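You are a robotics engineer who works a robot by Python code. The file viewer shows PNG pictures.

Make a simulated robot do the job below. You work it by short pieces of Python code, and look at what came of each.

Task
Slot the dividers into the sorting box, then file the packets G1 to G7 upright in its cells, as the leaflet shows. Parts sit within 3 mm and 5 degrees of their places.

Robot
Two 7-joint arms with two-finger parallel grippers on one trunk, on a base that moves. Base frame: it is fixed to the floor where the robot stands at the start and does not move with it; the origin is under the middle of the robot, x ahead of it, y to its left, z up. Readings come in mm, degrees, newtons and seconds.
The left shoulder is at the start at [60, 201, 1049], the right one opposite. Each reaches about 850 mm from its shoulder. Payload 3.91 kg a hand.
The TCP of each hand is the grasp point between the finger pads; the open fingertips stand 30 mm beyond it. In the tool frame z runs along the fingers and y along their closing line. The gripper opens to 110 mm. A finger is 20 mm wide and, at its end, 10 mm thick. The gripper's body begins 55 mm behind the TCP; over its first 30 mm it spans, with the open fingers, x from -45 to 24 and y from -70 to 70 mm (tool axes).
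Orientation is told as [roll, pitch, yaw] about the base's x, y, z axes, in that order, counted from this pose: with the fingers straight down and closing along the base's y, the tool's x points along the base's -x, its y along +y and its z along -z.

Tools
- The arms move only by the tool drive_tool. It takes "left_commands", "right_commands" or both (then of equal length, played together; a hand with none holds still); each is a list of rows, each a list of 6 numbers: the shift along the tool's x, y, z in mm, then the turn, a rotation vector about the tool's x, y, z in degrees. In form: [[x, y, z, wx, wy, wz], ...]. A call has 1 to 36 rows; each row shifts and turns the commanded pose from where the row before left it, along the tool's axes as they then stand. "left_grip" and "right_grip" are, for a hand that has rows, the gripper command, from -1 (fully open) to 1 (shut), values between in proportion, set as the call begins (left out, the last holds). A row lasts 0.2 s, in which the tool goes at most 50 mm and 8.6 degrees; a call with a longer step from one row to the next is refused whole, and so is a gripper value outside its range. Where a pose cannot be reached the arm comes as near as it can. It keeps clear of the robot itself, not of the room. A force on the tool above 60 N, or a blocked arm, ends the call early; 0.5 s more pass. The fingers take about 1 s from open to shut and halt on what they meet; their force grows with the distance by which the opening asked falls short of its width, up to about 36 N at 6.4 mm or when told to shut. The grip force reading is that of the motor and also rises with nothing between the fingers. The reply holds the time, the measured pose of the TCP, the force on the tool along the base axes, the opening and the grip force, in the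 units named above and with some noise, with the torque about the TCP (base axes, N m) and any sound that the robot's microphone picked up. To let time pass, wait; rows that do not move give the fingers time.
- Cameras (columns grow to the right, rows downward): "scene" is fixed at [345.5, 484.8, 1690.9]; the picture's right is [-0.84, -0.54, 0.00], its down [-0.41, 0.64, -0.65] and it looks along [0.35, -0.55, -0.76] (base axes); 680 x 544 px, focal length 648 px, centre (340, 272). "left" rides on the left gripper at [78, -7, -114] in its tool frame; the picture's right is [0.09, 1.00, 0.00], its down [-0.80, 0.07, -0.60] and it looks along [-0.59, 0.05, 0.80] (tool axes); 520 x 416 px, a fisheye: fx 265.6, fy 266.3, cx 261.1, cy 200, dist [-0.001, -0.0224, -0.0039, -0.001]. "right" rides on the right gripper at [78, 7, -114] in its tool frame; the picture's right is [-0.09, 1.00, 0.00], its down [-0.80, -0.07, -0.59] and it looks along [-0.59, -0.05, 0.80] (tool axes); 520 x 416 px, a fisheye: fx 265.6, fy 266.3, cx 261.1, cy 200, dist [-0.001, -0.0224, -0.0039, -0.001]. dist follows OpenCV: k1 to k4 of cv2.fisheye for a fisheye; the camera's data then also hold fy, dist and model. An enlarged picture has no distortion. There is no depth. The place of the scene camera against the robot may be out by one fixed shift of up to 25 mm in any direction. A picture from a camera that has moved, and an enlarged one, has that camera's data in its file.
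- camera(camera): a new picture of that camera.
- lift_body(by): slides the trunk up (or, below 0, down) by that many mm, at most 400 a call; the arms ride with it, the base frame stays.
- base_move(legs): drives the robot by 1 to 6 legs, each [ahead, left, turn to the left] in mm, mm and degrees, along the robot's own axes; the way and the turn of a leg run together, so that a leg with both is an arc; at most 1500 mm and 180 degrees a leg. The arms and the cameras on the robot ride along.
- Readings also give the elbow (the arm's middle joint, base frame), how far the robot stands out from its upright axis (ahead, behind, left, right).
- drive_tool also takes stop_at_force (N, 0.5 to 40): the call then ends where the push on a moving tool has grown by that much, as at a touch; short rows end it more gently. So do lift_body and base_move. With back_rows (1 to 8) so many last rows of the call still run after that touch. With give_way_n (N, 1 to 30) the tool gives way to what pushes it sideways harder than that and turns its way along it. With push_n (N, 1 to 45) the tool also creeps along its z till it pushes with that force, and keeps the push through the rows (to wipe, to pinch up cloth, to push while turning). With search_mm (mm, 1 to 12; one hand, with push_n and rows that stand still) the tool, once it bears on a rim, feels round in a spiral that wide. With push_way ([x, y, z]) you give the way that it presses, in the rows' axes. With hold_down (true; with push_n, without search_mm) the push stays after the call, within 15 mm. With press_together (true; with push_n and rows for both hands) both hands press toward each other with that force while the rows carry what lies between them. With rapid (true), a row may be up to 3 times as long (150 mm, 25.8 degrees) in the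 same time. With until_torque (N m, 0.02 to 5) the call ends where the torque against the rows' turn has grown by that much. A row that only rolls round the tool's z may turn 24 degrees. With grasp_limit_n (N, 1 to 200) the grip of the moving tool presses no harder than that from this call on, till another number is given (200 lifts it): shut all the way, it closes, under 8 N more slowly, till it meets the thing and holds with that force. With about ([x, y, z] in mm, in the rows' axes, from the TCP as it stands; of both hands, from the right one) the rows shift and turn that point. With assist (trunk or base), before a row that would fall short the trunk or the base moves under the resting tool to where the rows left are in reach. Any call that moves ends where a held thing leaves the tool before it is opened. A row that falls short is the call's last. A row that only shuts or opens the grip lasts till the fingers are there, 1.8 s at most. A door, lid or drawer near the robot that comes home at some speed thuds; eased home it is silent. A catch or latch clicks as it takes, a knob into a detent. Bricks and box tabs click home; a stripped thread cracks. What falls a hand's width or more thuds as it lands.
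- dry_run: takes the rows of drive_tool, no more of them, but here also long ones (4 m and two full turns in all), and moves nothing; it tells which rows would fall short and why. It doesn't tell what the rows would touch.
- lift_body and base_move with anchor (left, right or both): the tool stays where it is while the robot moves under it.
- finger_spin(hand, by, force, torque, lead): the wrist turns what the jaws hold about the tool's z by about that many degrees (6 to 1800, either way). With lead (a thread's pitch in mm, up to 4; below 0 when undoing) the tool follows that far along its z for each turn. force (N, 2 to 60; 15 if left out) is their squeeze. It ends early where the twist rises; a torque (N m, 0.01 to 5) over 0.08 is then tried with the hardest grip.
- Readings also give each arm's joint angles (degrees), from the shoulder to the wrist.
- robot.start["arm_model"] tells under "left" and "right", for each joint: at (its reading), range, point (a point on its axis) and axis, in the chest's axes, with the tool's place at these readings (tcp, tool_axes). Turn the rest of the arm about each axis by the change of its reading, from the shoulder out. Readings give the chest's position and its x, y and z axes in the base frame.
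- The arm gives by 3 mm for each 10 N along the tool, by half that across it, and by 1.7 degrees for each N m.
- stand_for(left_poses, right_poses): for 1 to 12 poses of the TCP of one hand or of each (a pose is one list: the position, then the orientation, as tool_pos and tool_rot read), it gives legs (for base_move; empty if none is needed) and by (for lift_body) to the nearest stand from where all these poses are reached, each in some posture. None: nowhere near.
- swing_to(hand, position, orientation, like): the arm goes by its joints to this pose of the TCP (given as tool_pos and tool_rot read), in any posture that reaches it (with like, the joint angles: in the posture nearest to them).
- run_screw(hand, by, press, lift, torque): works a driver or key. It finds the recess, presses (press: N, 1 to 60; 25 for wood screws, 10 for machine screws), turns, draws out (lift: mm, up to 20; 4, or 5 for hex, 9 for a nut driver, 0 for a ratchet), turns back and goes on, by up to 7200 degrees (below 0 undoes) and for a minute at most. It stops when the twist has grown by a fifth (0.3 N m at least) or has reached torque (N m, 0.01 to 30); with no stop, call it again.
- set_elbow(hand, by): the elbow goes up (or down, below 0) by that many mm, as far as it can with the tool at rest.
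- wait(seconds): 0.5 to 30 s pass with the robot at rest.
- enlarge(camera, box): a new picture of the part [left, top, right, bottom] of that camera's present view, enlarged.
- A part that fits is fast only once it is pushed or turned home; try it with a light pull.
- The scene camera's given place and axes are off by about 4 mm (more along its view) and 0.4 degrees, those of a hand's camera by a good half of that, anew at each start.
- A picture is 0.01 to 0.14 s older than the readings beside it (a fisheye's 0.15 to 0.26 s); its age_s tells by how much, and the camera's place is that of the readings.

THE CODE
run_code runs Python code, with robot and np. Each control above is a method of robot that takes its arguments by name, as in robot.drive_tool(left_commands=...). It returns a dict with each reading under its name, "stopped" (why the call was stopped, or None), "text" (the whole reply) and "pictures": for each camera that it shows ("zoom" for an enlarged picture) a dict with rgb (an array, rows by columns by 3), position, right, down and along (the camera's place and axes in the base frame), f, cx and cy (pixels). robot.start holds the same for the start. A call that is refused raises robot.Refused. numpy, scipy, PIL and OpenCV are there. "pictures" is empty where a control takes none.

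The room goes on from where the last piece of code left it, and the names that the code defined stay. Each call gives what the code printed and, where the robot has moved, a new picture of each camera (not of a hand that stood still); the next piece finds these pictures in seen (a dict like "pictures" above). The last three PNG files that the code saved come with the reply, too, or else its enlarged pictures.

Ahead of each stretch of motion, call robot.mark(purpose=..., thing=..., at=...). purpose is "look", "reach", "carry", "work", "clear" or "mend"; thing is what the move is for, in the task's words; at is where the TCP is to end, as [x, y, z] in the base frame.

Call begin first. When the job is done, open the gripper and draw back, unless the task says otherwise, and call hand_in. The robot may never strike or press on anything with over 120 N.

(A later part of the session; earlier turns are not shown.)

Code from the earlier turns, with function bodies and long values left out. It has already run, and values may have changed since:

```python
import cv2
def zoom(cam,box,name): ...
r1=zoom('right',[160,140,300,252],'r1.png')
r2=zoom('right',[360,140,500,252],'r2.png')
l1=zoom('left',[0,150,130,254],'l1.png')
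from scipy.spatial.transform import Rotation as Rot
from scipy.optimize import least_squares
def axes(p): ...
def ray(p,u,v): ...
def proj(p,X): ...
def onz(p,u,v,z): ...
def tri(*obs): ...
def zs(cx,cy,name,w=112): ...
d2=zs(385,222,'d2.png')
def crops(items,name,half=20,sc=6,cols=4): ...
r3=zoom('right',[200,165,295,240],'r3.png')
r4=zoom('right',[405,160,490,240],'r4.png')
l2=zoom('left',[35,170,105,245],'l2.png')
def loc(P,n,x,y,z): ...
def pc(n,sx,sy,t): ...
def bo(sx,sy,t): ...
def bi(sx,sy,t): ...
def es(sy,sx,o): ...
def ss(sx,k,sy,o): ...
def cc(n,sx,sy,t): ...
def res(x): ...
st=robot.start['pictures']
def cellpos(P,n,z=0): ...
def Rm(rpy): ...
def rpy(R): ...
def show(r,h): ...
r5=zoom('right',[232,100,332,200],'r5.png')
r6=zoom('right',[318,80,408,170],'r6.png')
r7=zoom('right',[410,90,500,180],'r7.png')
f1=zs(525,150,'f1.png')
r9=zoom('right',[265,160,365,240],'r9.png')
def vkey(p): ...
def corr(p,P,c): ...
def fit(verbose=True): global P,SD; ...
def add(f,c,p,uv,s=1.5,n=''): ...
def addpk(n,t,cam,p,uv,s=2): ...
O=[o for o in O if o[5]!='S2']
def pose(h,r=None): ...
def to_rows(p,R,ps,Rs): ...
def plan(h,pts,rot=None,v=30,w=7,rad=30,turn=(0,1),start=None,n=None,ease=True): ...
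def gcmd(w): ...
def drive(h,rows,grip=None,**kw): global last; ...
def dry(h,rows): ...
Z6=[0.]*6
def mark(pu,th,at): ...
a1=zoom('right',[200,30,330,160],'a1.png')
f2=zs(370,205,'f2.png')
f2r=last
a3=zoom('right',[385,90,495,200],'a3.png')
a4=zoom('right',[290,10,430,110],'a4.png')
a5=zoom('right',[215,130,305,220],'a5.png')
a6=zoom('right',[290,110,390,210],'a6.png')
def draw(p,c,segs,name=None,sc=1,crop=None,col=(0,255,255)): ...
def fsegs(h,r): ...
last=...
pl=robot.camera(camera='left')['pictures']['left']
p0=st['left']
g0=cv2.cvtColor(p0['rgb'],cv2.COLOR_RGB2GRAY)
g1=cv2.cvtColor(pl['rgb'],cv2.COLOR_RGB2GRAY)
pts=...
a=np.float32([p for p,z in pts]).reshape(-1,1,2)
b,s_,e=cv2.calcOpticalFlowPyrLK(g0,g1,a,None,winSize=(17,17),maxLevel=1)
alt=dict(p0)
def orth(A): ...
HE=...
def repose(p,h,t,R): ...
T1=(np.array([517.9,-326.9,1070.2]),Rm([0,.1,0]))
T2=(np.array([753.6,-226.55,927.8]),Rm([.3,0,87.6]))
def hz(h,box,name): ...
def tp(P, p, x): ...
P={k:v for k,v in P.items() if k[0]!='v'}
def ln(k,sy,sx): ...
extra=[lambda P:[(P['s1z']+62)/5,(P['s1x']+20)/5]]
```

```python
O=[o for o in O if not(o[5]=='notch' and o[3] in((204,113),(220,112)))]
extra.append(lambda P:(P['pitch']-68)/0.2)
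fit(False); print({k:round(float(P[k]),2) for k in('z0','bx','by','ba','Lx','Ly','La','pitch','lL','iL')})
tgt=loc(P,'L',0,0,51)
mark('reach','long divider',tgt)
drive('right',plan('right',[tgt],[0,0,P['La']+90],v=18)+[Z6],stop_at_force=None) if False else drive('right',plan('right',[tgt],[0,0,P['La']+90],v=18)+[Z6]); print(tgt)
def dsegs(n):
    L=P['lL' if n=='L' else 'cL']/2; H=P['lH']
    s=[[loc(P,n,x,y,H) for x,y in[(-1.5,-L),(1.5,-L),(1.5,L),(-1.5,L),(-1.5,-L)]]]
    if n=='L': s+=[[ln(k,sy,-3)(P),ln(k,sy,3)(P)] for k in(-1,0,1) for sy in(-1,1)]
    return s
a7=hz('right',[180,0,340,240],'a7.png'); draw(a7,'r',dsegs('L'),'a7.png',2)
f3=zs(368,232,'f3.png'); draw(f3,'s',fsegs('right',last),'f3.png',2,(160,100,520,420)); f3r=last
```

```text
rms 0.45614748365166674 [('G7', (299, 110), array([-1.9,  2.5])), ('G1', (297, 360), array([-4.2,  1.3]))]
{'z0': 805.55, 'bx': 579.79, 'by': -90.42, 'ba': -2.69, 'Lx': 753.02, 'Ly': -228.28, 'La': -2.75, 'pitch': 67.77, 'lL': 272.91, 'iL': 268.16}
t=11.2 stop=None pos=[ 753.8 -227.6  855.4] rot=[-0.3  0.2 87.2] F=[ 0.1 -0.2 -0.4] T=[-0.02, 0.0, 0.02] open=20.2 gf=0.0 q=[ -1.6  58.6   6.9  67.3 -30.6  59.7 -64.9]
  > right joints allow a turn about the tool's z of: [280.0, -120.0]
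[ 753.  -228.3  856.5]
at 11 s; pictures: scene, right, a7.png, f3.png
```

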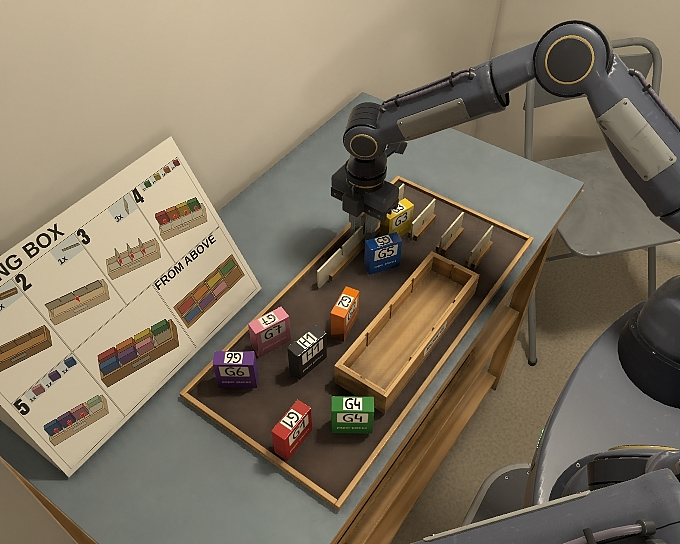

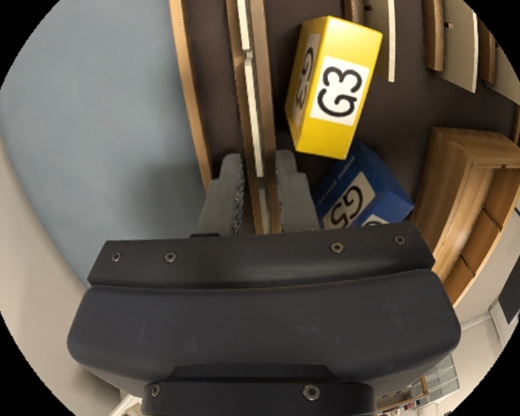

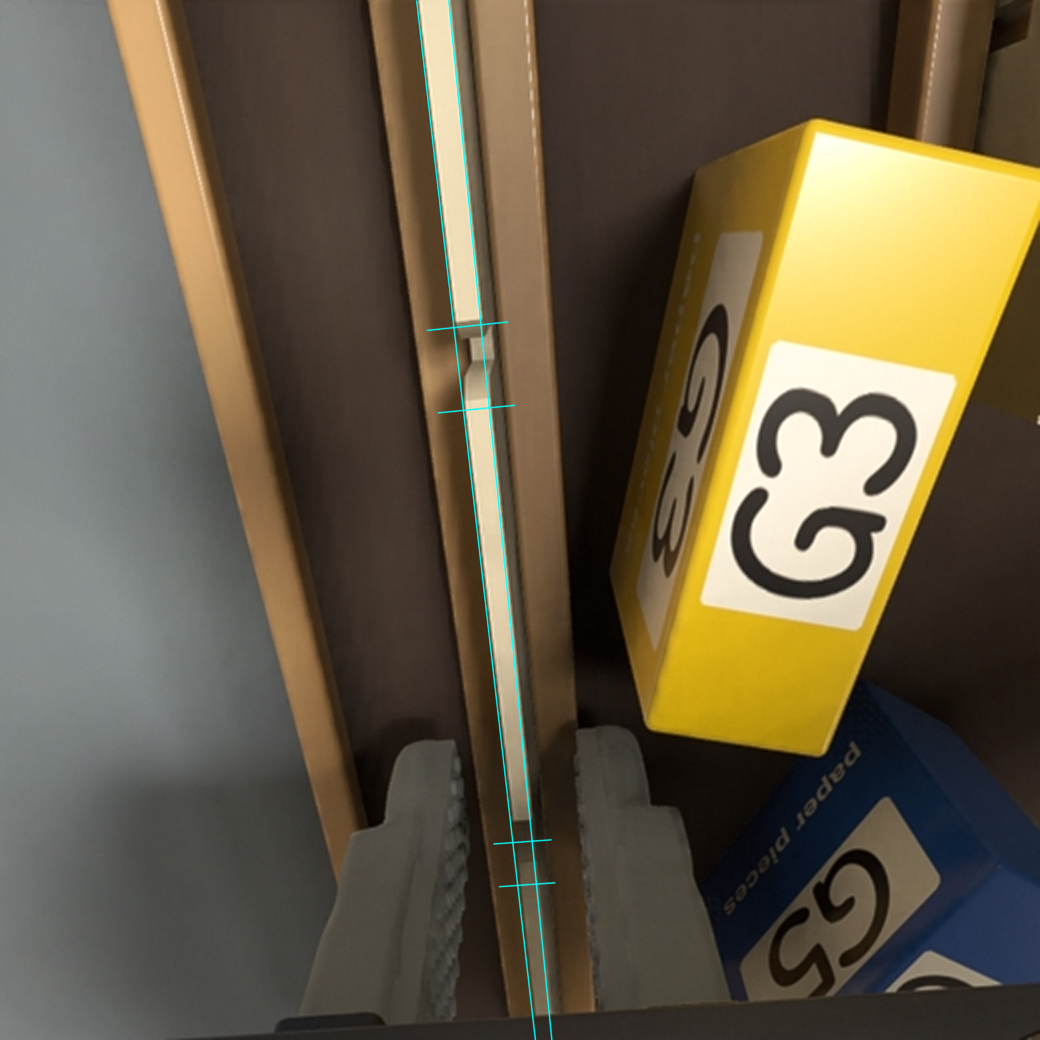

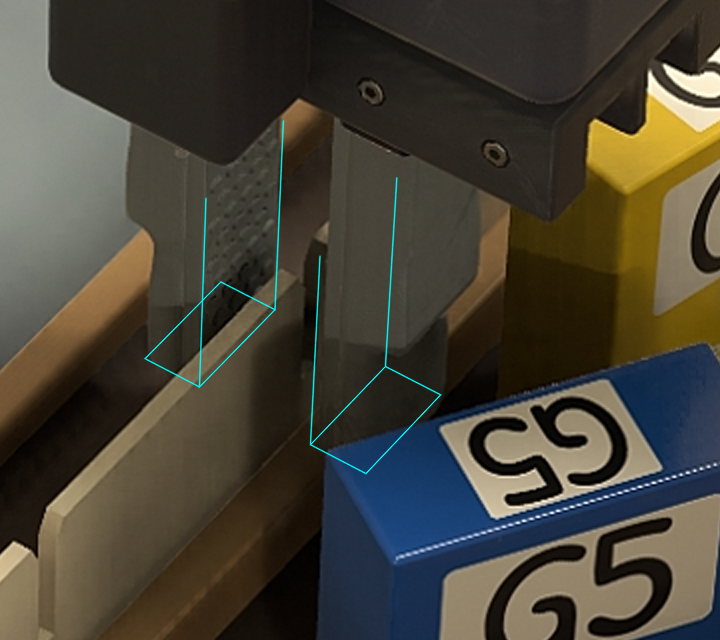

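```python
a7b=hz('right',[180,0,340,240],'a7b.png'); print(a7b['age_s'],np.abs(a7b['rgb'].astype(int)-a7['rgb']).mean())
last=robot.wait(seconds=0.5); show(last,'right')
a7c=hz('right',[180,0,340,240],'a7.png'); draw(a7c,'r',dsegs('L'),'a7.png',2);print(a7c['age_s'],np.abs(a7c['rgb'].astype(int)-a7['rgb']).mean())
f3=zs(368,232,'f3.png'); draw(f3,'s',fsegs('right',last),'f3.png',2,(160,100,520,420)); f3r=last
```

```text
0.207 1.9953291420118344
t=11.7 stop=None pos=[ 753.8 -227.7  855.8] rot=[-0.3  0.2 87.2] F=[0.5 0.4 0.4] T=[0.01, -0.03, -0.01] open=20.2 gf=0.0 q=[ -1.6  58.6   6.9  67.4 -30.6  59.7 -64.9]
0.186 16.21064225838264
at 12 s; pictures: scene, a7b.png, a7.png, f3.png
```

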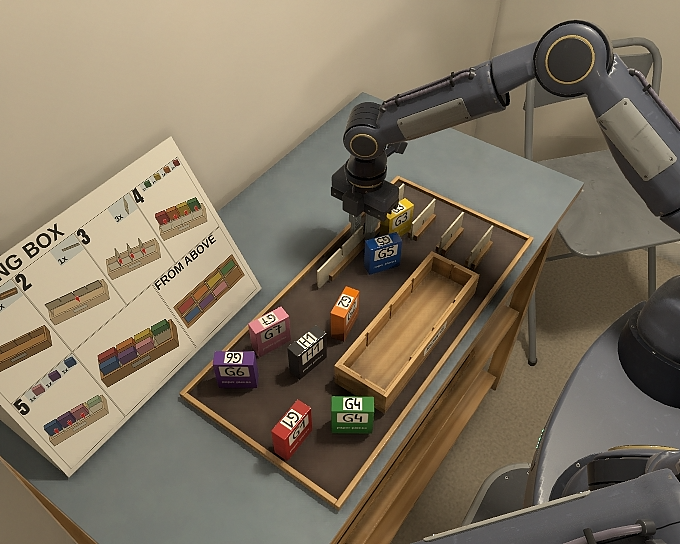

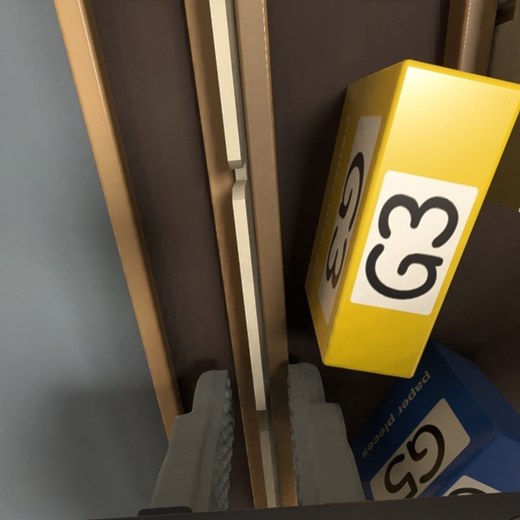

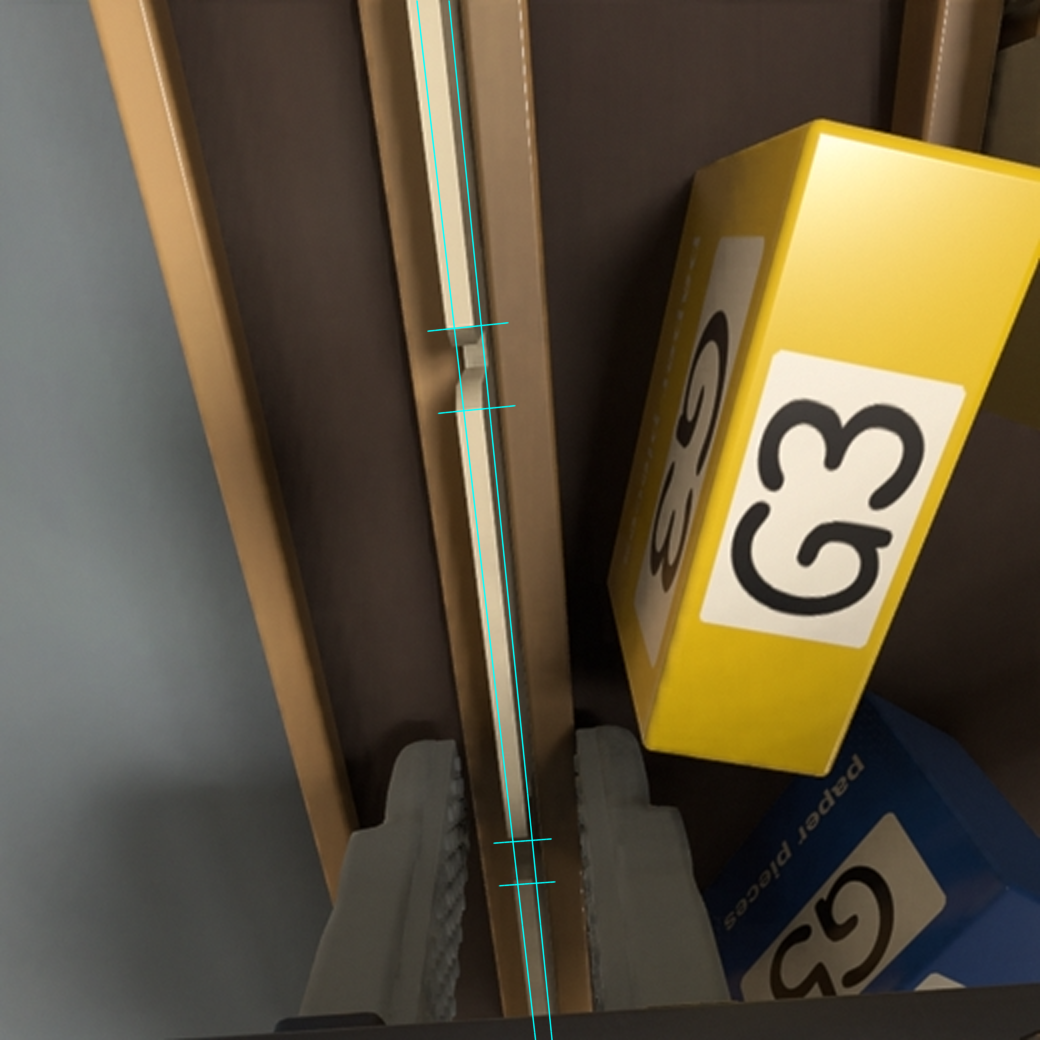

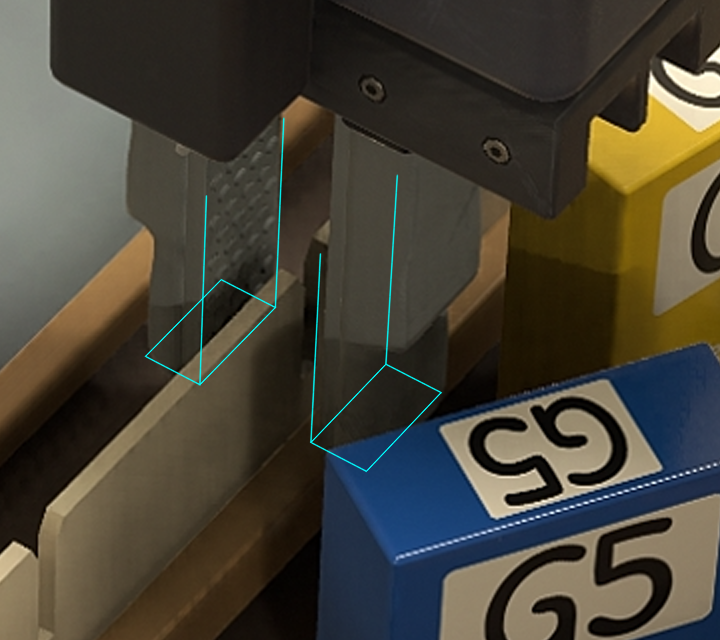

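```python
T3=pose('right')
a8=hz('right',[425,120,520,235],'a8.png')
a9=hz('right',[370,20,490,140],'a9.png')
a10=hz('right',[225,30,275,80],'tmp.png');a11=hz('right',[235,160,285,210],'tmp.png')
pr=lambda p,c,f:(p,*proj(corr(p,P,c),f(P))[0])
crops([pr(a10,'r',ln(-1,-1,0)),pr(a10,'r',ln(-1,1,0)),pr(a11,'r',ln(0,-1,0)),pr(a11,'r',ln(0,1,0))]+[pr(f3,'s',lambda P,y=y:tp(P,a8,(P['s1x'],y,P['s1z']))) for y in(-P['s1a'],P['s1b'],P['s1a'])],'c.png',half=40,sc=3)
import os; os.remove('tmp.png')
```

```text
at 12 s; pictures: a8.png, a9.png, c.png
```

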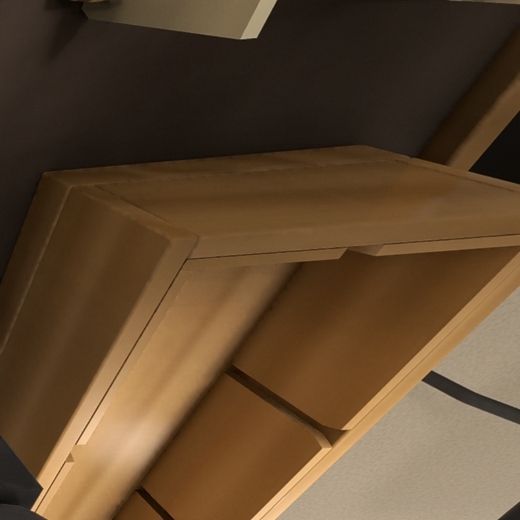

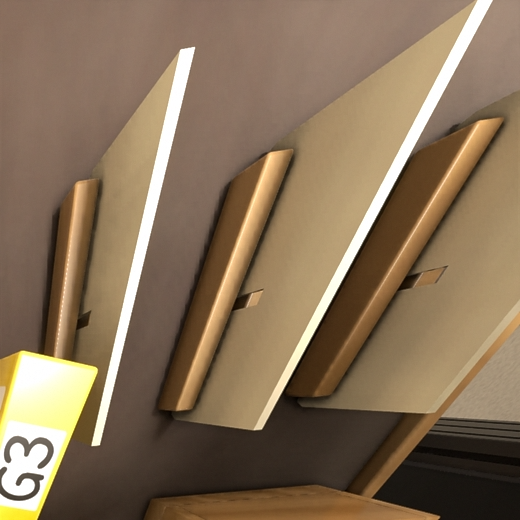

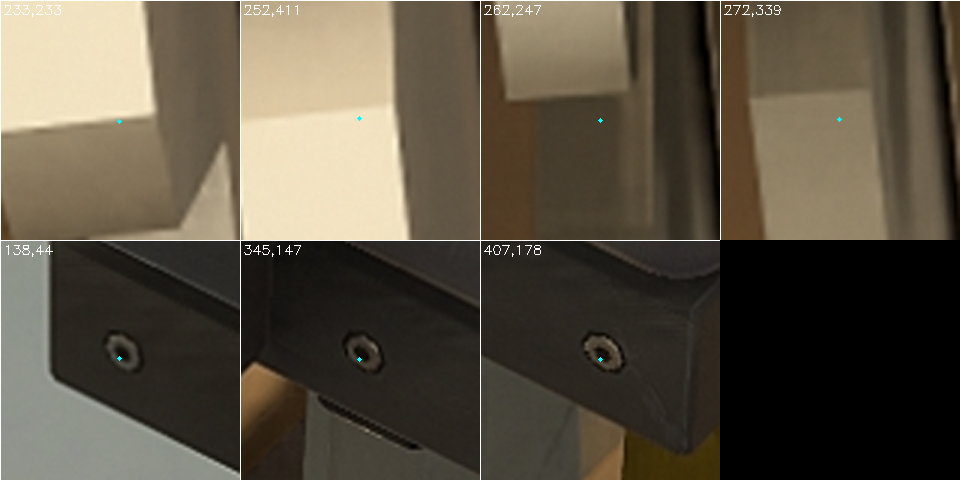

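```python
VS={vkey(a5):6,vkey(r5):2}
def fit(verbose=True,free=None):
    global P,SD
    for f,c,p,uv,s,_ in O:
        if c!='s':
            for k in range(6): P.setdefault(vkey(p)+'%d'%k,0.)
    keys=list(P); pics={id(o[2]):(o[2],o[1]) for o in O}
    vk=[k for k in keys if k[0]=='v']
    def res(x):
        Q=dict(zip(keys,x)); r=[]; cp={i:corr(p,Q,c) for i,(p,c) in pics.items()}
        for f,c,p,uv,s,_ in O: r+=list((proj(cp[id(p)],f(Q))[0]-uv)/s)
        for c,(a,b) in {'s':(15,.4),'r':(1.5,.2),'l':(1.5,.2)}.items():
            r+=[Q[c+'c%d'%k]/(a if k<3 else b) for k in range(6)]
        r+=[Q[k]/(0.3 if int(k[-1])<3 else .06)/VS.get(k[:-1],1) for k in vk]
        for e in extra: r+=list(np.atleast_1d(e(Q)))
        return np.array(r)
    sol=least_squares(res,[P[k] for k in keys],loss='soft_l1',x_scale='jac',max_nfev=20)
    P=dict(zip(keys,sol.x)); sd=np.sqrt(np.diag(np.linalg.pinv(sol.jac.T@sol.jac)));SD=dict(zip(keys,sd))
    if verbose: print(', '.join(f'{k}={v:.2f}±{s:.1f}' for k,v,s in zip(keys,sol.x,sd) if k[0]!='v'))
    for v in sorted({k[:-1] for k in vk}): print(v,[round(float(P[v+str(k)]),2) for k in range(6)])
    r=res(sol.x)[:2*len(O)].reshape(-1,2)
    print('rms',np.sqrt((r**2).mean()),[(o[5],o[3],rr*o[4]) for o,rr in zip(O,r) if np.abs(rr).max()>1.6])
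O=[o for o in O if o[5]!='sc']
def scr(T,k): return lambda P:T[0]+T[1]@np.array([P['s1x'],{-2:-P['s1a'],-1:-P['s1b'],1:P['s1b'],2:P['s1a']}[k],P['s1z']])
for k,uv in {-2:(122,13),2:(407,144),1:(341,113.5)}.items(): add(scr(T2,k),'s',f2,uv,2,'sc')
for k,uv in {-2:(139,42),2:(408,175.7),1:(346,145)}.items(): add(scr(T3,k),'s',f3,uv,1.2,'sc')
for f,p,uv in [(ln(-1,-1,-1),a10,(245,230.7)),(ln(-1,1,-1),a10,(263.7,406.3)),(ln(0,-1,1),a11,(230.3,240.7)),(ln(0,-1,-1),a11,(271.3,237)),(ln(0,1,1),a11,(242.3,332.3)),(ln(0,1,-1),a11,(282,329)),
(cc('C3',1,-1,1),a9,(181,49)),(cc('C3',-1,-1,1),a9,(195,47)),(cc('C3',1,1,1),a9,(92,446)),(cc('C3',-1,1,1),a9,(100,446)),(cc('C2',1,1,1),a9,(253,430)),(cc('C2',-1,1,1),a9,(261,430)),
(es(-1,1,0),a8,(339,257)),(es(-1,1,1),a8,(347,248)),(es(-1,-1,0),a8,(375,255)),(es(-1,-1,1),a8,(383,245)),(bi(1,-1,1),a8,(191,273)),(ss(-1,-1,-1,0),a8,(343,430)),(ss(-1,-1,1,0),a8,(323,448)),(bo(1,-1,0),a8,(43,171))]: add(f,'r',p,uv,1.5,'T3')
for uv in [(409,59),(322,375),(414,389)]: addpk('G3',1,'r',a7c,uv,3)
fit()
t,R=pose('right'); print('divider top centre in tool',R.T@(loc(P,'L',0,0,P['lH'])-t))
```

```text
z0=804.32±1.7, pL=59.42±0.2, pW=23.30±0.1, pH=64.91±0.3, bx=580.08±0.4, by=-90.17±0.5, ba=-2.66±0.1, bL=286.56±0.5, bW=92.35±0.3, bH=49.21±0.3, iL=268.71±0.5, iW=75.11±0.2, bF=12.66±0.7, cL=79.79±0.2, cT=2.99±0.1, cH=45.26±0.3, lL=273.50±0.7, lH=45.37±0.3, mw=7.97±0.1, ld=2.83±0.1, pitch=67.90±0.1, G1x=629.17±0.8, G1y=164.51±0.7, G1a=-2.09±0.3, G4x=571.19±0.6, G4y=98.31±0.6, G4a=-57.82±0.3, G6x=758.87±0.8, G6y=129.94±0.8, G6a=-57.61±0.4, G7x=758.27±0.7, G7y=46.13±0.7, G7a=-22.61±0.4, G2x=678.17±0.5, G2y=-48.94±0.6, G2a=8.61±0.4, H1x=686.33±0.6, H1y=44.81±0.7, H1a=-11.65±0.4, G5x=694.70±0.4, G5y=-197.51±0.6, G5a=-35.28±0.3, G3x=714.40±0.4, G3y=-280.11±0.7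, G3a=-17.15±0.3, C1x=559.57±0.5, C1y=-314.20±0.5, C1a=-2.56±0.2, C2x=619.47±0.5, C2y=-317.03±0.6, C2a=-2.85±0.3, C3x=679.47±0.5, C3y=-319.88±0.7, C3a=-2.69±0.2, Lx=753.81±0.4, Ly=-228.29±0.7, La=-2.71±0.1, sc0=-3.37±1.8, sc1=4.77±1.5, sc2=-13.89±2.3, sc3=-0.17±0.1, sc4=0.15±0.1, sc5=0.12±0.1, rc0=0.38±0.3, rc1=-2.15±1.3, rc2=-0.96±1.4, rc3=0.21±0.1, rc4=0.08±0.1, rc5=0.08±0.1, lc0=0.26±1.2, lc1=0.65±1.3, lc2=0.21±1.3, lc3=-0.05±0.2, lc4=0.08±0.1, lc5=-0.02±0.1, nw=8.19±0.1, fx=10.63±1.2, fd=0.54±0.2, s1x=-23.95±1.0, s1z=-61.77±1.7, s1a=45.90±0.2, s1b=25.20±0.4
v290.3_-245.6_1184.8 [-0.17, -0.0, -0.0, 0.0, 0.04, 0.03]
v309.6_399.8_1145.7 [0.02, 0.01, 0.01, 0.0, -0.0, 0.01]
v440.1_-319.9_1184.3 [0.55, -0.04, -0.05, 0.04, -0.1, 0.02]
v742.4_-304.8_970.0 [-0.06, -0.0, 0.04, -0.0, -0.0, -0.04]
v743.9_-304.2_1041.8 [0.77, -0.42, -1.31, 0.15, -0.02, 0.03]
rms 0.469310548774325 [('G7', (299, 110), array([-1.9,  2.5])), ('G1', (297, 360), array([-4.1,  1.3])), ('T3', (191, 273), array([ 1.9, -3.4])), ('T3', (343, 430), array([-2.4,  0.1]))]
divider top centre in tool [ 0.6 -0.   6.1]
at 12 s; pictures: none, as the robot has not moved
```

```python
drive('right',[Z6],1.0)
Tg=pose('right')
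```

```text
t=12.5 stop=None pos=[ 753.9 -227.7  855.2] rot=[-0.3  0.2 87.2] F=[-0.1 -0.8  0.1] T=[0.0, -0.01, 0.03] open=2.2 gf=36.2 q=[ -1.6  58.7   6.9  67.3 -30.6  59.7 -65. ]
  > right joints allow a turn about the tool's z of: [280.0, -120.0]
at 13 s; pictures: scene, right
```

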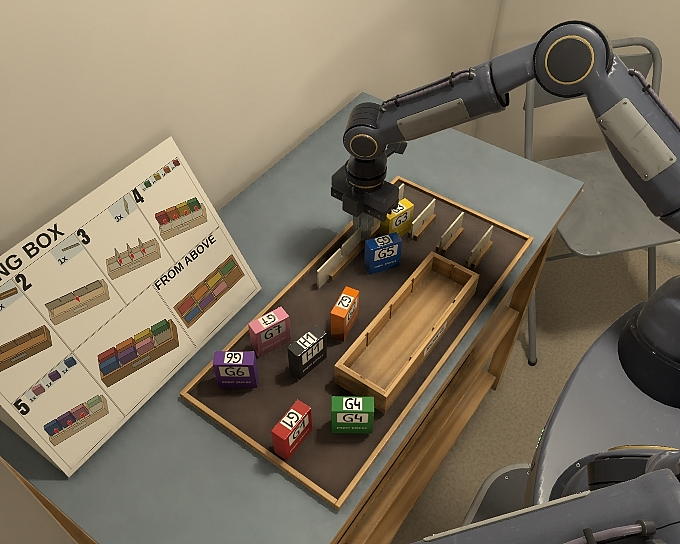

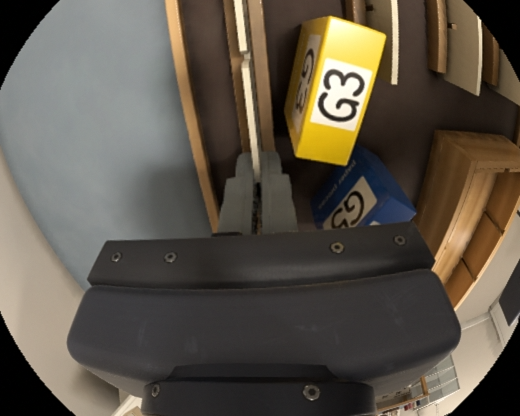

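```python
def Rz(a): return Rot.from_euler('z',a,degrees=True).as_matrix()
def inhand(T,org,a,sign=1):
    t,R=T; d=R.T@(org-t); d[1]=0
    N=Rm([0,0,90*sign]).T     # nominal object axes in tool
    w=Rot.from_matrix(R.T@Rz(a)@N.T).as_rotvec()
    return d,Rot.from_rotvec([0,w[1],0]).as_matrix()@N
def toolfor(ih,org,a):
    R=Rz(a)@ih[1].T; return org-R@ih[0],R
def objpose(h,ih):
    t,R=pose(h); o=t+R@ih[0]; B=Rz(P['ba'])
    return B.T@(o-loc(P,'b',0,0,0)),Rot.from_matrix(B.T@R@ih[1]).as_euler('xyz',degrees=True)
ih=inhand(Tg,loc(P,'L',0,0,0),P['La']); print(ih[0])
tgt,Rt=toolfor(ih,loc(P,'b',0,0,P['bH']+8),P['ba']); print(tgt,rpy(Rt))
t0=pose('right')[0]
rows=plan('right',[t0+[0,0,105],[tgt[0],tgt[1],t0[2]+105],tgt],Rt,v=24,rad=30)
mark('carry','long divider',toolfor(ih,loc(P,'b',0,0,P['bF']),P['ba'])[0])
drive('right',rows+[Z6]*3)
print(objpose('right',ih))
def bsegs():
    s=[[bi(x,y,1)(P) for x,y in[(-1,-1),(1,-1),(1,1),(-1,1),(-1,-1)]]]
    s+=[[es(sy,sx,0)(P),es(sy,sx,1)(P)] for sx in(-1,1) for sy in(-1,1)]
    s+=[[ss(sx,k,sy,0)(P),ss(sx,k,sy,1)(P)] for sx in(-1,1) for sy in(-1,1) for k in(-1,0,1)]
    return s
def held(h,ih,W,L,H):
    t,R=pose(h); f=lambda x,y,z:t+R@(ih[0]+ih[1]@np.array([x*W/2,y*L/2,z*H]))
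    c=[(-1,-1),(1,-1),(1,1),(-1,1),(-1,-1)]
    return [[f(x,y,z) for x,y in c] for z in(0,1)]+[[f(x,y,0),f(x,y,1)] for x,y in c[:4]]
def zat(X,name,w=112): return zs(*proj(corr(st['scene'],P,'s'),X)[0],name,w)
e1=zat(loc(P,'b',0,120,65),'e1.png'); draw(e1,'s',held('right',ih,3,P['lL'],P['lH'])+bsegs(),'e1.png',3,(180,160,480,440))
e2=zat(loc(P,'b',0,-130,65),'e2.png'); draw(e2,'s',held('right',ih,3,P['lL'],P['lH'])+bsegs(),'e2.png',3,(200,120,500,400))
e3=hz('right',[150,0,370,220],'e3.png'); draw(e3,'r',held('right',ih,3,P['lL'],P['lH'])+bsegs(),'e3.png',2)
```

```text
[ 0.4  0.  50.9]
[580.1 -89.6 912.4] [ 0.   0.2 87.3]
t=16.8 stop=None pos=[579.9 -89.9 911.6] rot=[-0.1 -0.1 87.1] F=[ 0.7 -0.6 -0.2] T=[-0.04, -0.02, -0.01] open=2.2 gf=35.8 q=[-21.8  42.5   8.8 100.7 -30.6  51.3 -36. ]
  > right joints allow a turn about the tool's z of: [280.0, -160.0]
(array([-0.1, -0.1, 56.4]), array([ 0.3, -0.1, -0.2]))
at 17 s; pictures: scene, right, e1.png, e2.png, e3.png
```

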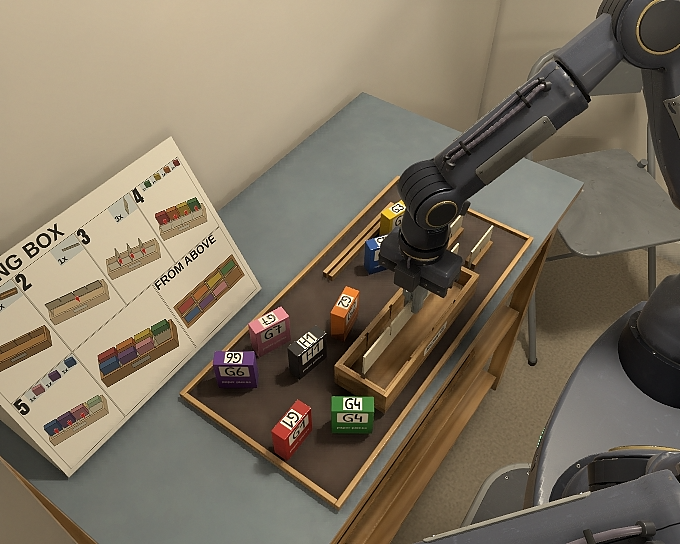

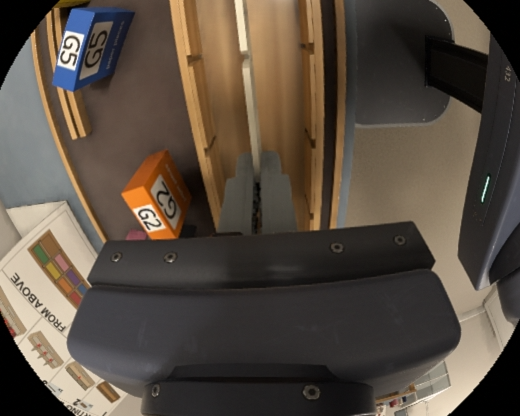

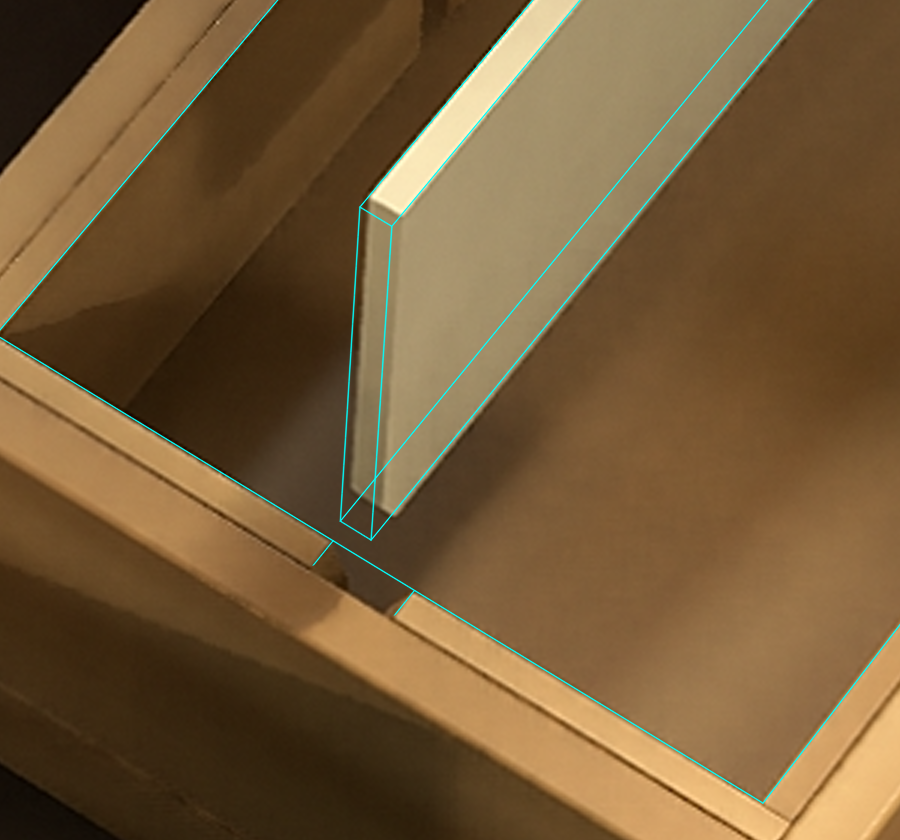

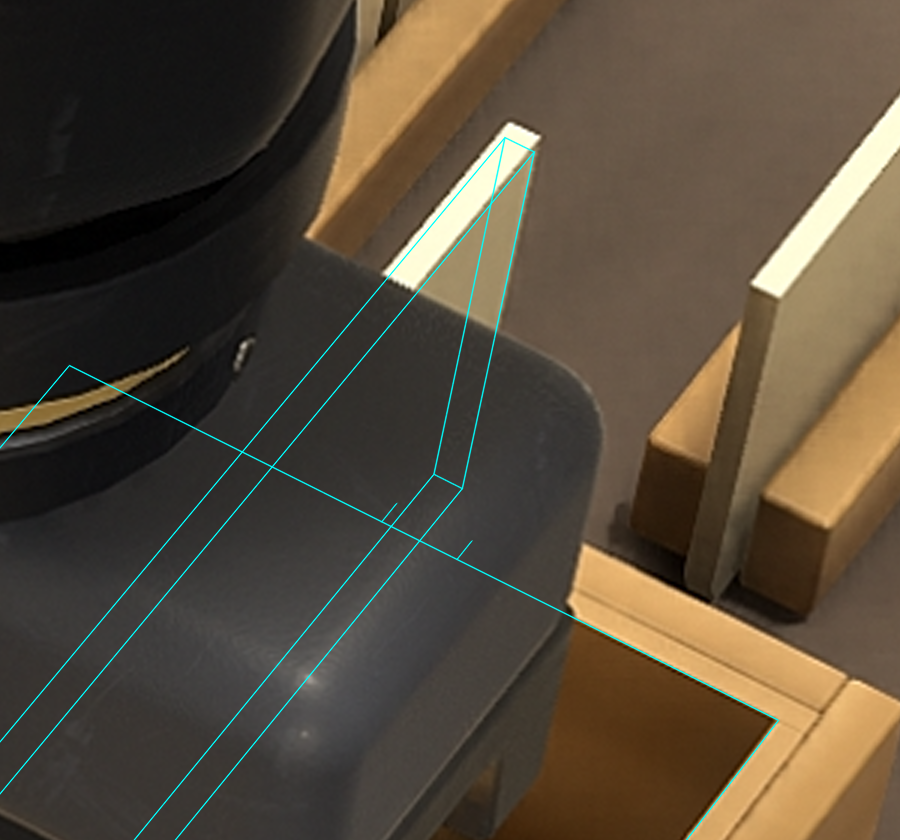

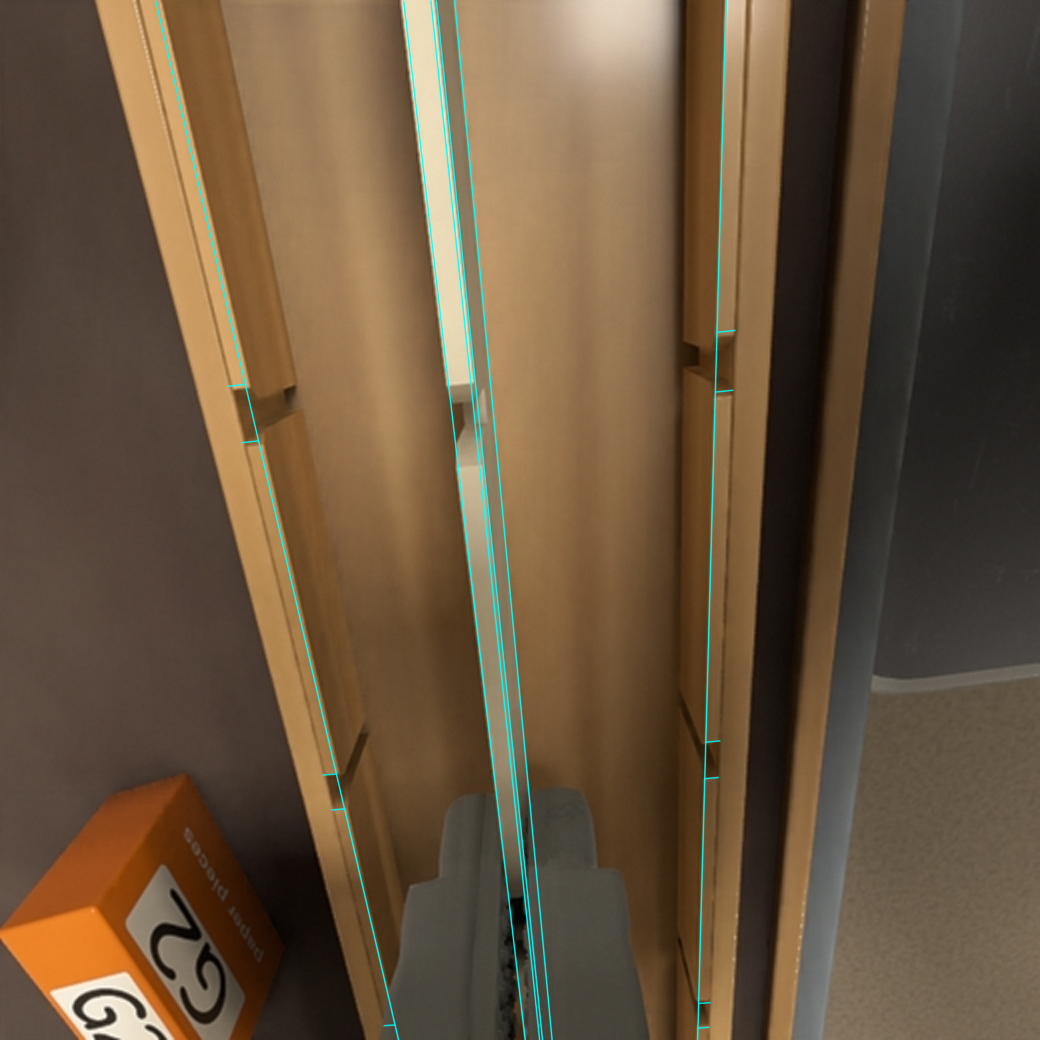

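```python
T4=pose('right')
def hzat(h,X,w=40):
    c=h[0]; q=repose(dict(st[h]),h,*pose(h)); u,v=proj(corr(q,P,c),X)[0]
    u=np.clip(u,w/2,520-w/2); v=np.clip(v,w/2,416-w/2)
    p=robot.enlarge(camera=h,box=[float(u-w/2),float(v-w/2),float(u+w/2),float(v+w/2)])['pictures']['zoom']
    return repose(p,h,*pose(h))
def szat(X,w=112):
    u,v=proj(corr(st['scene'],P,'s'),X)[0]; return robot.enlarge(camera='scene',box=[float(u-w/2),float(v-.4*w),float(u+w/2),float(v+.4*w)])['pictures']['zoom']
mv=lambda f:(lambda P:T4[0]+T4[1]@(Tg[1].T@(f(P)-Tg[0])))
fs=[ss(1,-1,0,0),ss(-1,-1,0,0),ss(1,0,0,0),ss(-1,0,0,0),mv(ln(-1,0,0))]
hs=[hzat('right',f(P),120) for f in fs]
s4=szat(scr(T4,1)(P))
crops([pr(p,'r',f) for p,f in zip(hs,fs)]+[pr(s4,'s',scr(T4,k)) for k in(-2,1,2)],'c.png',half=30,sc=5)
```

```text
at 17 s; pictures: c.png
```

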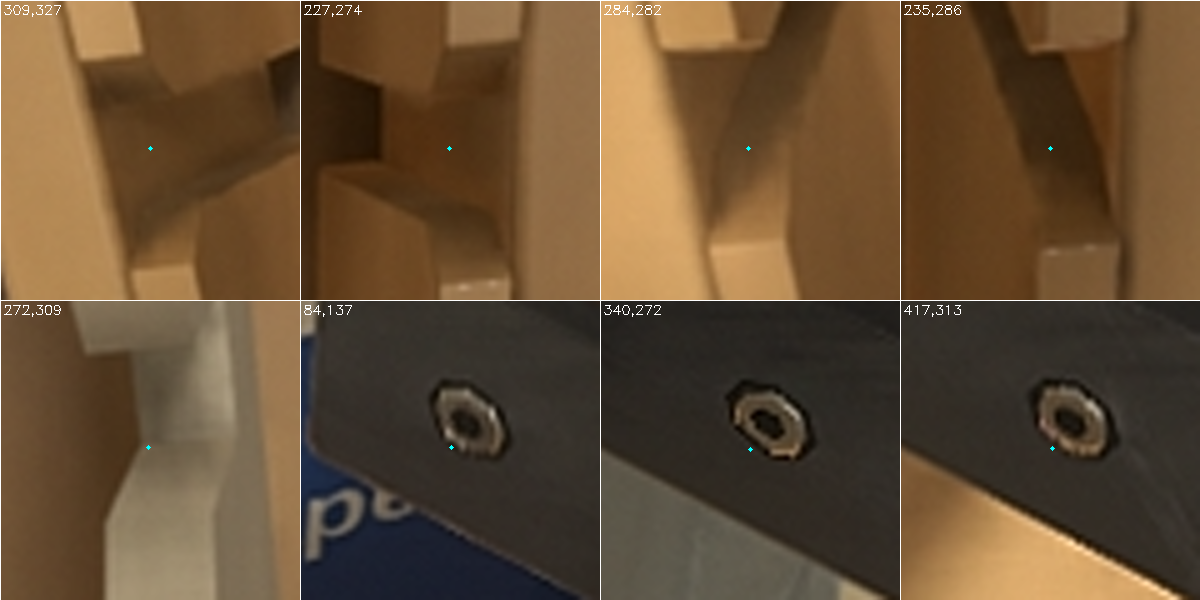

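```python
def frm(p,c,f,x,y,half=30,sc=5):
    _,u,v=pr(p,c,f); T=2*half*sc
    return (round(u)-half+(x%T)/sc,round(v)-half+(y%T)/sc)
new=[]
for i,(sx,k),q in [(0,(1,-1),[(143,55),(82,61),(193,264),(133,269)]),(1,(-1,-1),[(448,47),(519,41),(440,285),(510,279)]),(2,(1,0),[(738,48),(664,52),(784,240),(710,245)]),(3,(-1,0),[(1049,47),(1126,39),(1039,251),(1116,244)])]:
    for (sy,o),xy in zip([(-1,0),(-1,1),(1,0),(1,1)],q): new.append((ss(sx,k,sy,o),'r',hs[i],frm(hs[i],'r',fs[i],*xy),1.0,'T4'))
def trueT(P,p):
    o=tp(P,p,(0,0,0)); return o,np.array([tp(P,p,e)-o for e in np.eye(3)]).T
dg=Tg[0]-T3[0]
def mv(f):
    def g(P):
        t3,R3=trueT(P,a8); return tp(P,e3,R3.T@(f(P)-t3-dg))
    return g
def scr(p,k): return lambda P:tp(P,p,[P['s1x'],{-2:-P['s1a'],-1:-P['s1b'],1:P['s1b'],2:P['s1a']}[k],P['s1z'])
for k,xy in {-2:(469,420),1:(770,423),2:(1074,420)}.items(): new.append((scr(e3,k),'s',s4,frm(s4,'s',scr(e3,k),*xy),.7,'sc'))
O=[o for o in O if not(o[5]=='sc')]
for k,uv in {-2:(139,42),2:(408,175.7),1:(346,145)}.items(): add(scr(a8,k),'s',f3,uv,.7,'sc')
O+=new
for f,p,uv in [(cc('L',1,1,1),e1,(303.3,225.7)),(cc('L',-1,1,1),e1,(313.7,232)),(cc('L',1,-1,1),e2,(370.3,160.3)),(cc('L',-1,-1,1),e2,(380.3,165.7))]: add(mv(f),'s',p,uv,.8,'held')
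for f,uv in [(ln(-1,-1,1),(224,192)),(ln(-1,-1,-1),(236,191.5)),(ln(-1,1,1),(229,233)),(ln(-1,1,-1),(240.5,232.5))]: add(mv(f),'r',e3,uv,1,'held')
for p in (a8,e3,r1,l1,r5): VS[vkey(p)]=2.5
fit()
def inbox(X): return Rz(P['ba']).T@(X-loc(P,'b',0,0,0))
with np.printoptions(precision=2):
    for sy in(-1,1): print(sy,inbox(mv(cc('L',0,sy,0))(P)),inbox(mv(cc('L',0,sy,1))(P)),P['iL']/2+P['ld'])
```

```text
Traceback (most recent call last):
  File "code32", line 15
    def scr(p,k): return lambda P:tp(P,p,[P['s1x'],{-2:-P['s1a'],-1:-P['s1b'],1:P['s1b'],2:P['s1a']}[k],P['s1z'])
                                                                                                                ^
SyntaxError: closing parenthesis ')' does not match opening parenthesis '['
at 17 s; pictures: none, as the robot has not moved
```

```python
def frm(p,c,f,x,y,half=30,sc=5):
    _,u,v=pr(p,c,f); T=2*half*sc
    return (round(u)-half+(x%T)/sc,round(v)-half+(y%T)/sc)
new=[]
for i,(sx,k),q in [(0,(1,-1),[(143,55),(82,61),(193,264),(133,269)]),(1,(-1,-1),[(448,47),(519,41),(440,285),(510,279)]),(2,(1,0),[(738,48),(664,52),(784,240),(710,245)]),(3,(-1,0),[(1049,47),(1126,39),(1039,251),(1116,244)])]:
    for (sy,o),xy in zip([(-1,0),(-1,1),(1,0),(1,1)],q): new.append((ss(sx,k,sy,o),'r',hs[i],frm(hs[i],'r',fs[i],*xy),1.0,'T4'))
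def trueT(P,p):
    o=tp(P,p,(0,0,0)); return o,np.array([tp(P,p,e)-o for e in np.eye(3)]).T
dg=Tg[0]-T3[0]
def mv(f):
    def g(P):
        t3,R3=trueT(P,a8); return tp(P,e3,R3.T@(f(P)-t3-dg))
    return g
def scr(p,k): return lambda P:tp(P,p,[P['s1x'],{-2:-P['s1a'],-1:-P['s1b'],1:P['s1b'],2:P['s1a']}[k],P['s1z']])
for k,xy in {-2:(469,420),1:(770,423),2:(1074,420)}.items(): new.append((scr(e3,k),'s',s4,frm(s4,'s',scr(e3,k),*xy),.7,'sc'))
O=[o for o in O if not(o[5]=='sc')]
for k,uv in {-2:(139,42),2:(408,175.7),1:(346,145)}.items(): add(scr(a8,k),'s',f3,uv,.7,'sc')
O+=new
for f,p,uv in [(cc('L',1,1,1),e1,(303.3,225.7)),(cc('L',-1,1,1),e1,(313.7,232)),(cc('L',1,-1,1),e2,(370.3,160.3)),(cc('L',-1,-1,1),e2,(380.3,165.7))]: add(mv(f),'s',p,uv,.8,'held')
for f,uv in [(ln(-1,-1,1),(224,192)),(ln(-1,-1,-1),(236,191.5)),(ln(-1,1,1),(229,233)),(ln(-1,1,-1),(240.5,232.5))]: add(mv(f),'r',e3,uv,1,'held')
for p in (a8,e3,r1,l1,r5): VS[vkey(p)]=2.5
fit()
def inbox(X): return Rz(P['ba']).T@(X-loc(P,'b',0,0,0))
with np.printoptions(precision=2):
    for sy in(-1,1): print(sy,inbox(mv(cc('L',0,sy,0))(P)),inbox(mv(cc('L',0,sy,1))(P)),P['iL']/2+P['ld'])
```

```text
z0=804.17±1.8, pL=59.44±0.2, pW=23.30±0.1, pH=64.88±0.3, bx=580.12±0.6, by=-89.84±0.7, ba=-2.72±0.1, bL=286.71±0.6, bW=92.38±0.3, bH=49.15±0.3, iL=268.87±0.5, iW=75.05±0.2, bF=12.67±0.7, cL=79.84±0.2, cT=2.99±0.1, cH=45.28±0.3, lL=274.03±0.6, lH=45.32±0.3, mw=8.04±0.1, ld=2.81±0.1, pitch=67.93±0.1, G1x=629.41±0.8, G1y=164.88±0.9, G1a=-2.13±0.3, G4x=571.38±0.7, G4y=98.74±0.8, G4a=-57.86±0.3, G6x=759.03±0.9, G6y=130.20±1.0, G6a=-57.64±0.4, G7x=758.38±0.8, G7y=46.38±0.9, G7a=-22.63±0.4, G2x=678.25±0.6, G2y=-48.66±0.8, G2a=8.58±0.4, H1x=686.47±0.7, H1y=45.11±0.9, H1a=-11.69±0.4, G5x=694.66±0.6, G5y=-197.33±0.8, G5a=-35.31±0.3, G3x=714.29±0.6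, G3y=-279.98±0.8, G3a=-17.20±0.3, C1x=559.43±0.6, C1y=-313.98±0.7, C1a=-2.61±0.2, C2x=619.33±0.6, C2y=-316.85±0.8, C2a=-2.89±0.3, C3x=679.30±0.6, C3y=-319.76±0.8, C3a=-2.76±0.2, Lx=753.77±0.6, Ly=-228.18±0.8, La=-2.77±0.1, sc0=-2.39±1.8, sc1=5.98±1.6, sc2=-14.42±2.4, sc3=-0.21±0.1, sc4=0.17±0.1, sc5=0.06±0.1, rc0=0.61±0.3, rc1=-1.96±1.3, rc2=-1.09±1.4, rc3=0.20±0.1, rc4=0.01±0.1, rc5=0.09±0.1, lc0=0.56±1.3, lc1=0.57±1.4, lc2=0.32±1.4, lc3=-0.06±0.2, lc4=0.06±0.1, lc5=0.00±0.2, nw=8.19±0.1, fx=10.41±1.2, fd=0.56±0.2, s1x=-23.93±0.9, s1z=-61.91±1.6, s1a=45.89±0.1, s1b=25.22±0.2
v290.3_-245.6_1184.8 [-0.37, 0.12, -0.0, 0.06, 0.07, 0.05]
v309.6_399.8_1145.7 [0.14, 0.15, 0.02, 0.03, -0.03, 0.02]
v440.1_-319.9_1184.3 [0.45, 0.06, -0.21, 0.1, -0.06, 0.02]
v568.8_-167.6_1025.5 [-0.32, -0.36, 1.15, -0.04, -0.13, 0.03]
v742.4_-304.8_970.0 [-0.03, 0.06, -0.22, -0.05, 0.04, -0.05]
v743.9_-304.2_1041.8 [0.8, -0.38, -1.59, 0.13, 0.02, 0.03]
rms 0.46375530267928927 [('G7', (299, 110), array([-1.9,  2.6])), ('G1', (297, 360), array([-4.3,  1.4])), ('T3', (191, 273), array([ 2. , -3.6]))]
-1 [  -0.59 -137.7    57.06] [  -0.57 -137.94  102.38] 137.23960915388128
1 [ -0.23 136.33  58.55] [ -0.2  136.08 103.87] 137.23960915388128
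at 17 s; pictures: none, as the robot has not moved
```

```python
def lower(h,d,rot,depth,first=5,step=4.5):
    t,R=pose(h); B=Rz(P['ba'])
    R1=B@Rot.from_euler('xyz',rot,degrees=True).as_matrix()@B.T@R
    p1=t+B@np.array([d[0],d[1],-first])
    n=int(np.ceil((depth-first)/step))
    ps=[p1]+[p1-[0,0,(depth-first)*(i+1)/n] for i in range(n)]
    return to_rows(t,R,ps,[R1]*len(ps))
zhome=T4[0][2]-(57.8-P['bF']); print(zhome)
drive('right',lower('right',(0.4,0.85),(-0.3,0,0.07),48),stop_at_force=6)
print(objpose('right',ih))
```

```text
866.4655298026211
t=19.7 stop=stopped in row 11 (right hand): the force on the tool changed by as much as was asked; the commanded pose now lies on the row's line, as far along as the tool got pos=[580.8 -89.9 869.2] rot=[-0.2  0.4 87.2] F=[-0.9  0.4 -0.4] T=[0.05, 0.0, 0.02] open=2.2 gf=35.6 q=[-22.   47.9   6.4 101.4 -33.4  45.4 -33.8]
  > right joints allow a turn about the tool's z of: [280.0, -160.0]
  > stopped in row 11 (right hand): the force on the tool changed by as much as was asked; the commanded pose now lies on the row's line, as far along as the tool got
(array([ 0.9, -0.8, 14.1]), array([-0.2, -0.2, -0.1]))
at 20 s; pictures: scene, right
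```

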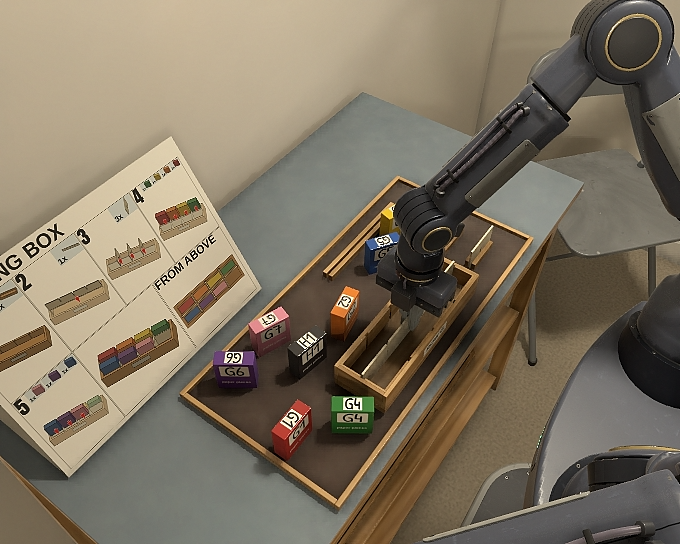

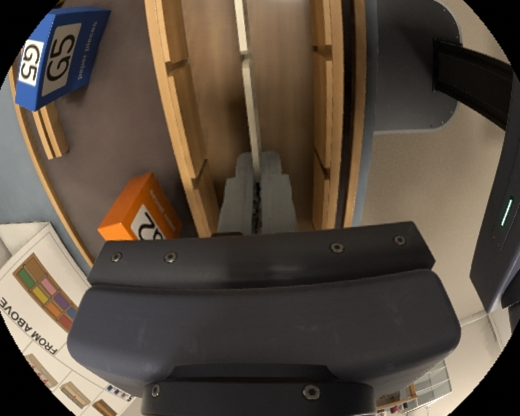

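```python
mark('work','long divider',[580.5,-89.9,866.5])
drive('right',[Z6,Z6],push_n=10)
print(objpose('right',ih))
def seat(k=None):
    c=[(-1,-1),(1,-1),(1,1),(-1,1),(-1,-1)]
    f=(lambda x,y,z:loc(P,'b',x*1.5,y*P['lL']/2,P['bF']+z*P['lH'])) if k is None else (lambda x,y,z:loc(P,'b',x*P['cL']/2,k*P['pitch']+y*1.5,P['bF']+z*P['lH']))
    return [[f(x,y,1) for x,y in c]]
e1=szat(loc(P,'b',0,110,45)); draw(e1,'s',seat()+bsegs(),'e1.png',3,(180,120,500,420))
e2=szat(loc(P,'b',0,-130,55)); draw(e2,'s',seat()+bsegs(),'e2.png',3,(200,120,500,400))
```

```text
t=20.3 stop=None pos=[580.9 -89.8 869. ] rot=[-0.3  0.3 87.2] F=[-3.   0.8 11.9] T=[-0.08, 0.18, -0.01] open=2.2 gf=36.3 q=[-21.8  48.1   6.4 101.2 -33.4  45.3 -33.9]
  > right joints allow a turn about the tool's z of: [280.0, -160.0]
(array([ 1. , -0.6, 13.9]), array([-0.1, -0.3, -0.1]))
at 20 s; pictures: scene, e1.png, e2.png
```

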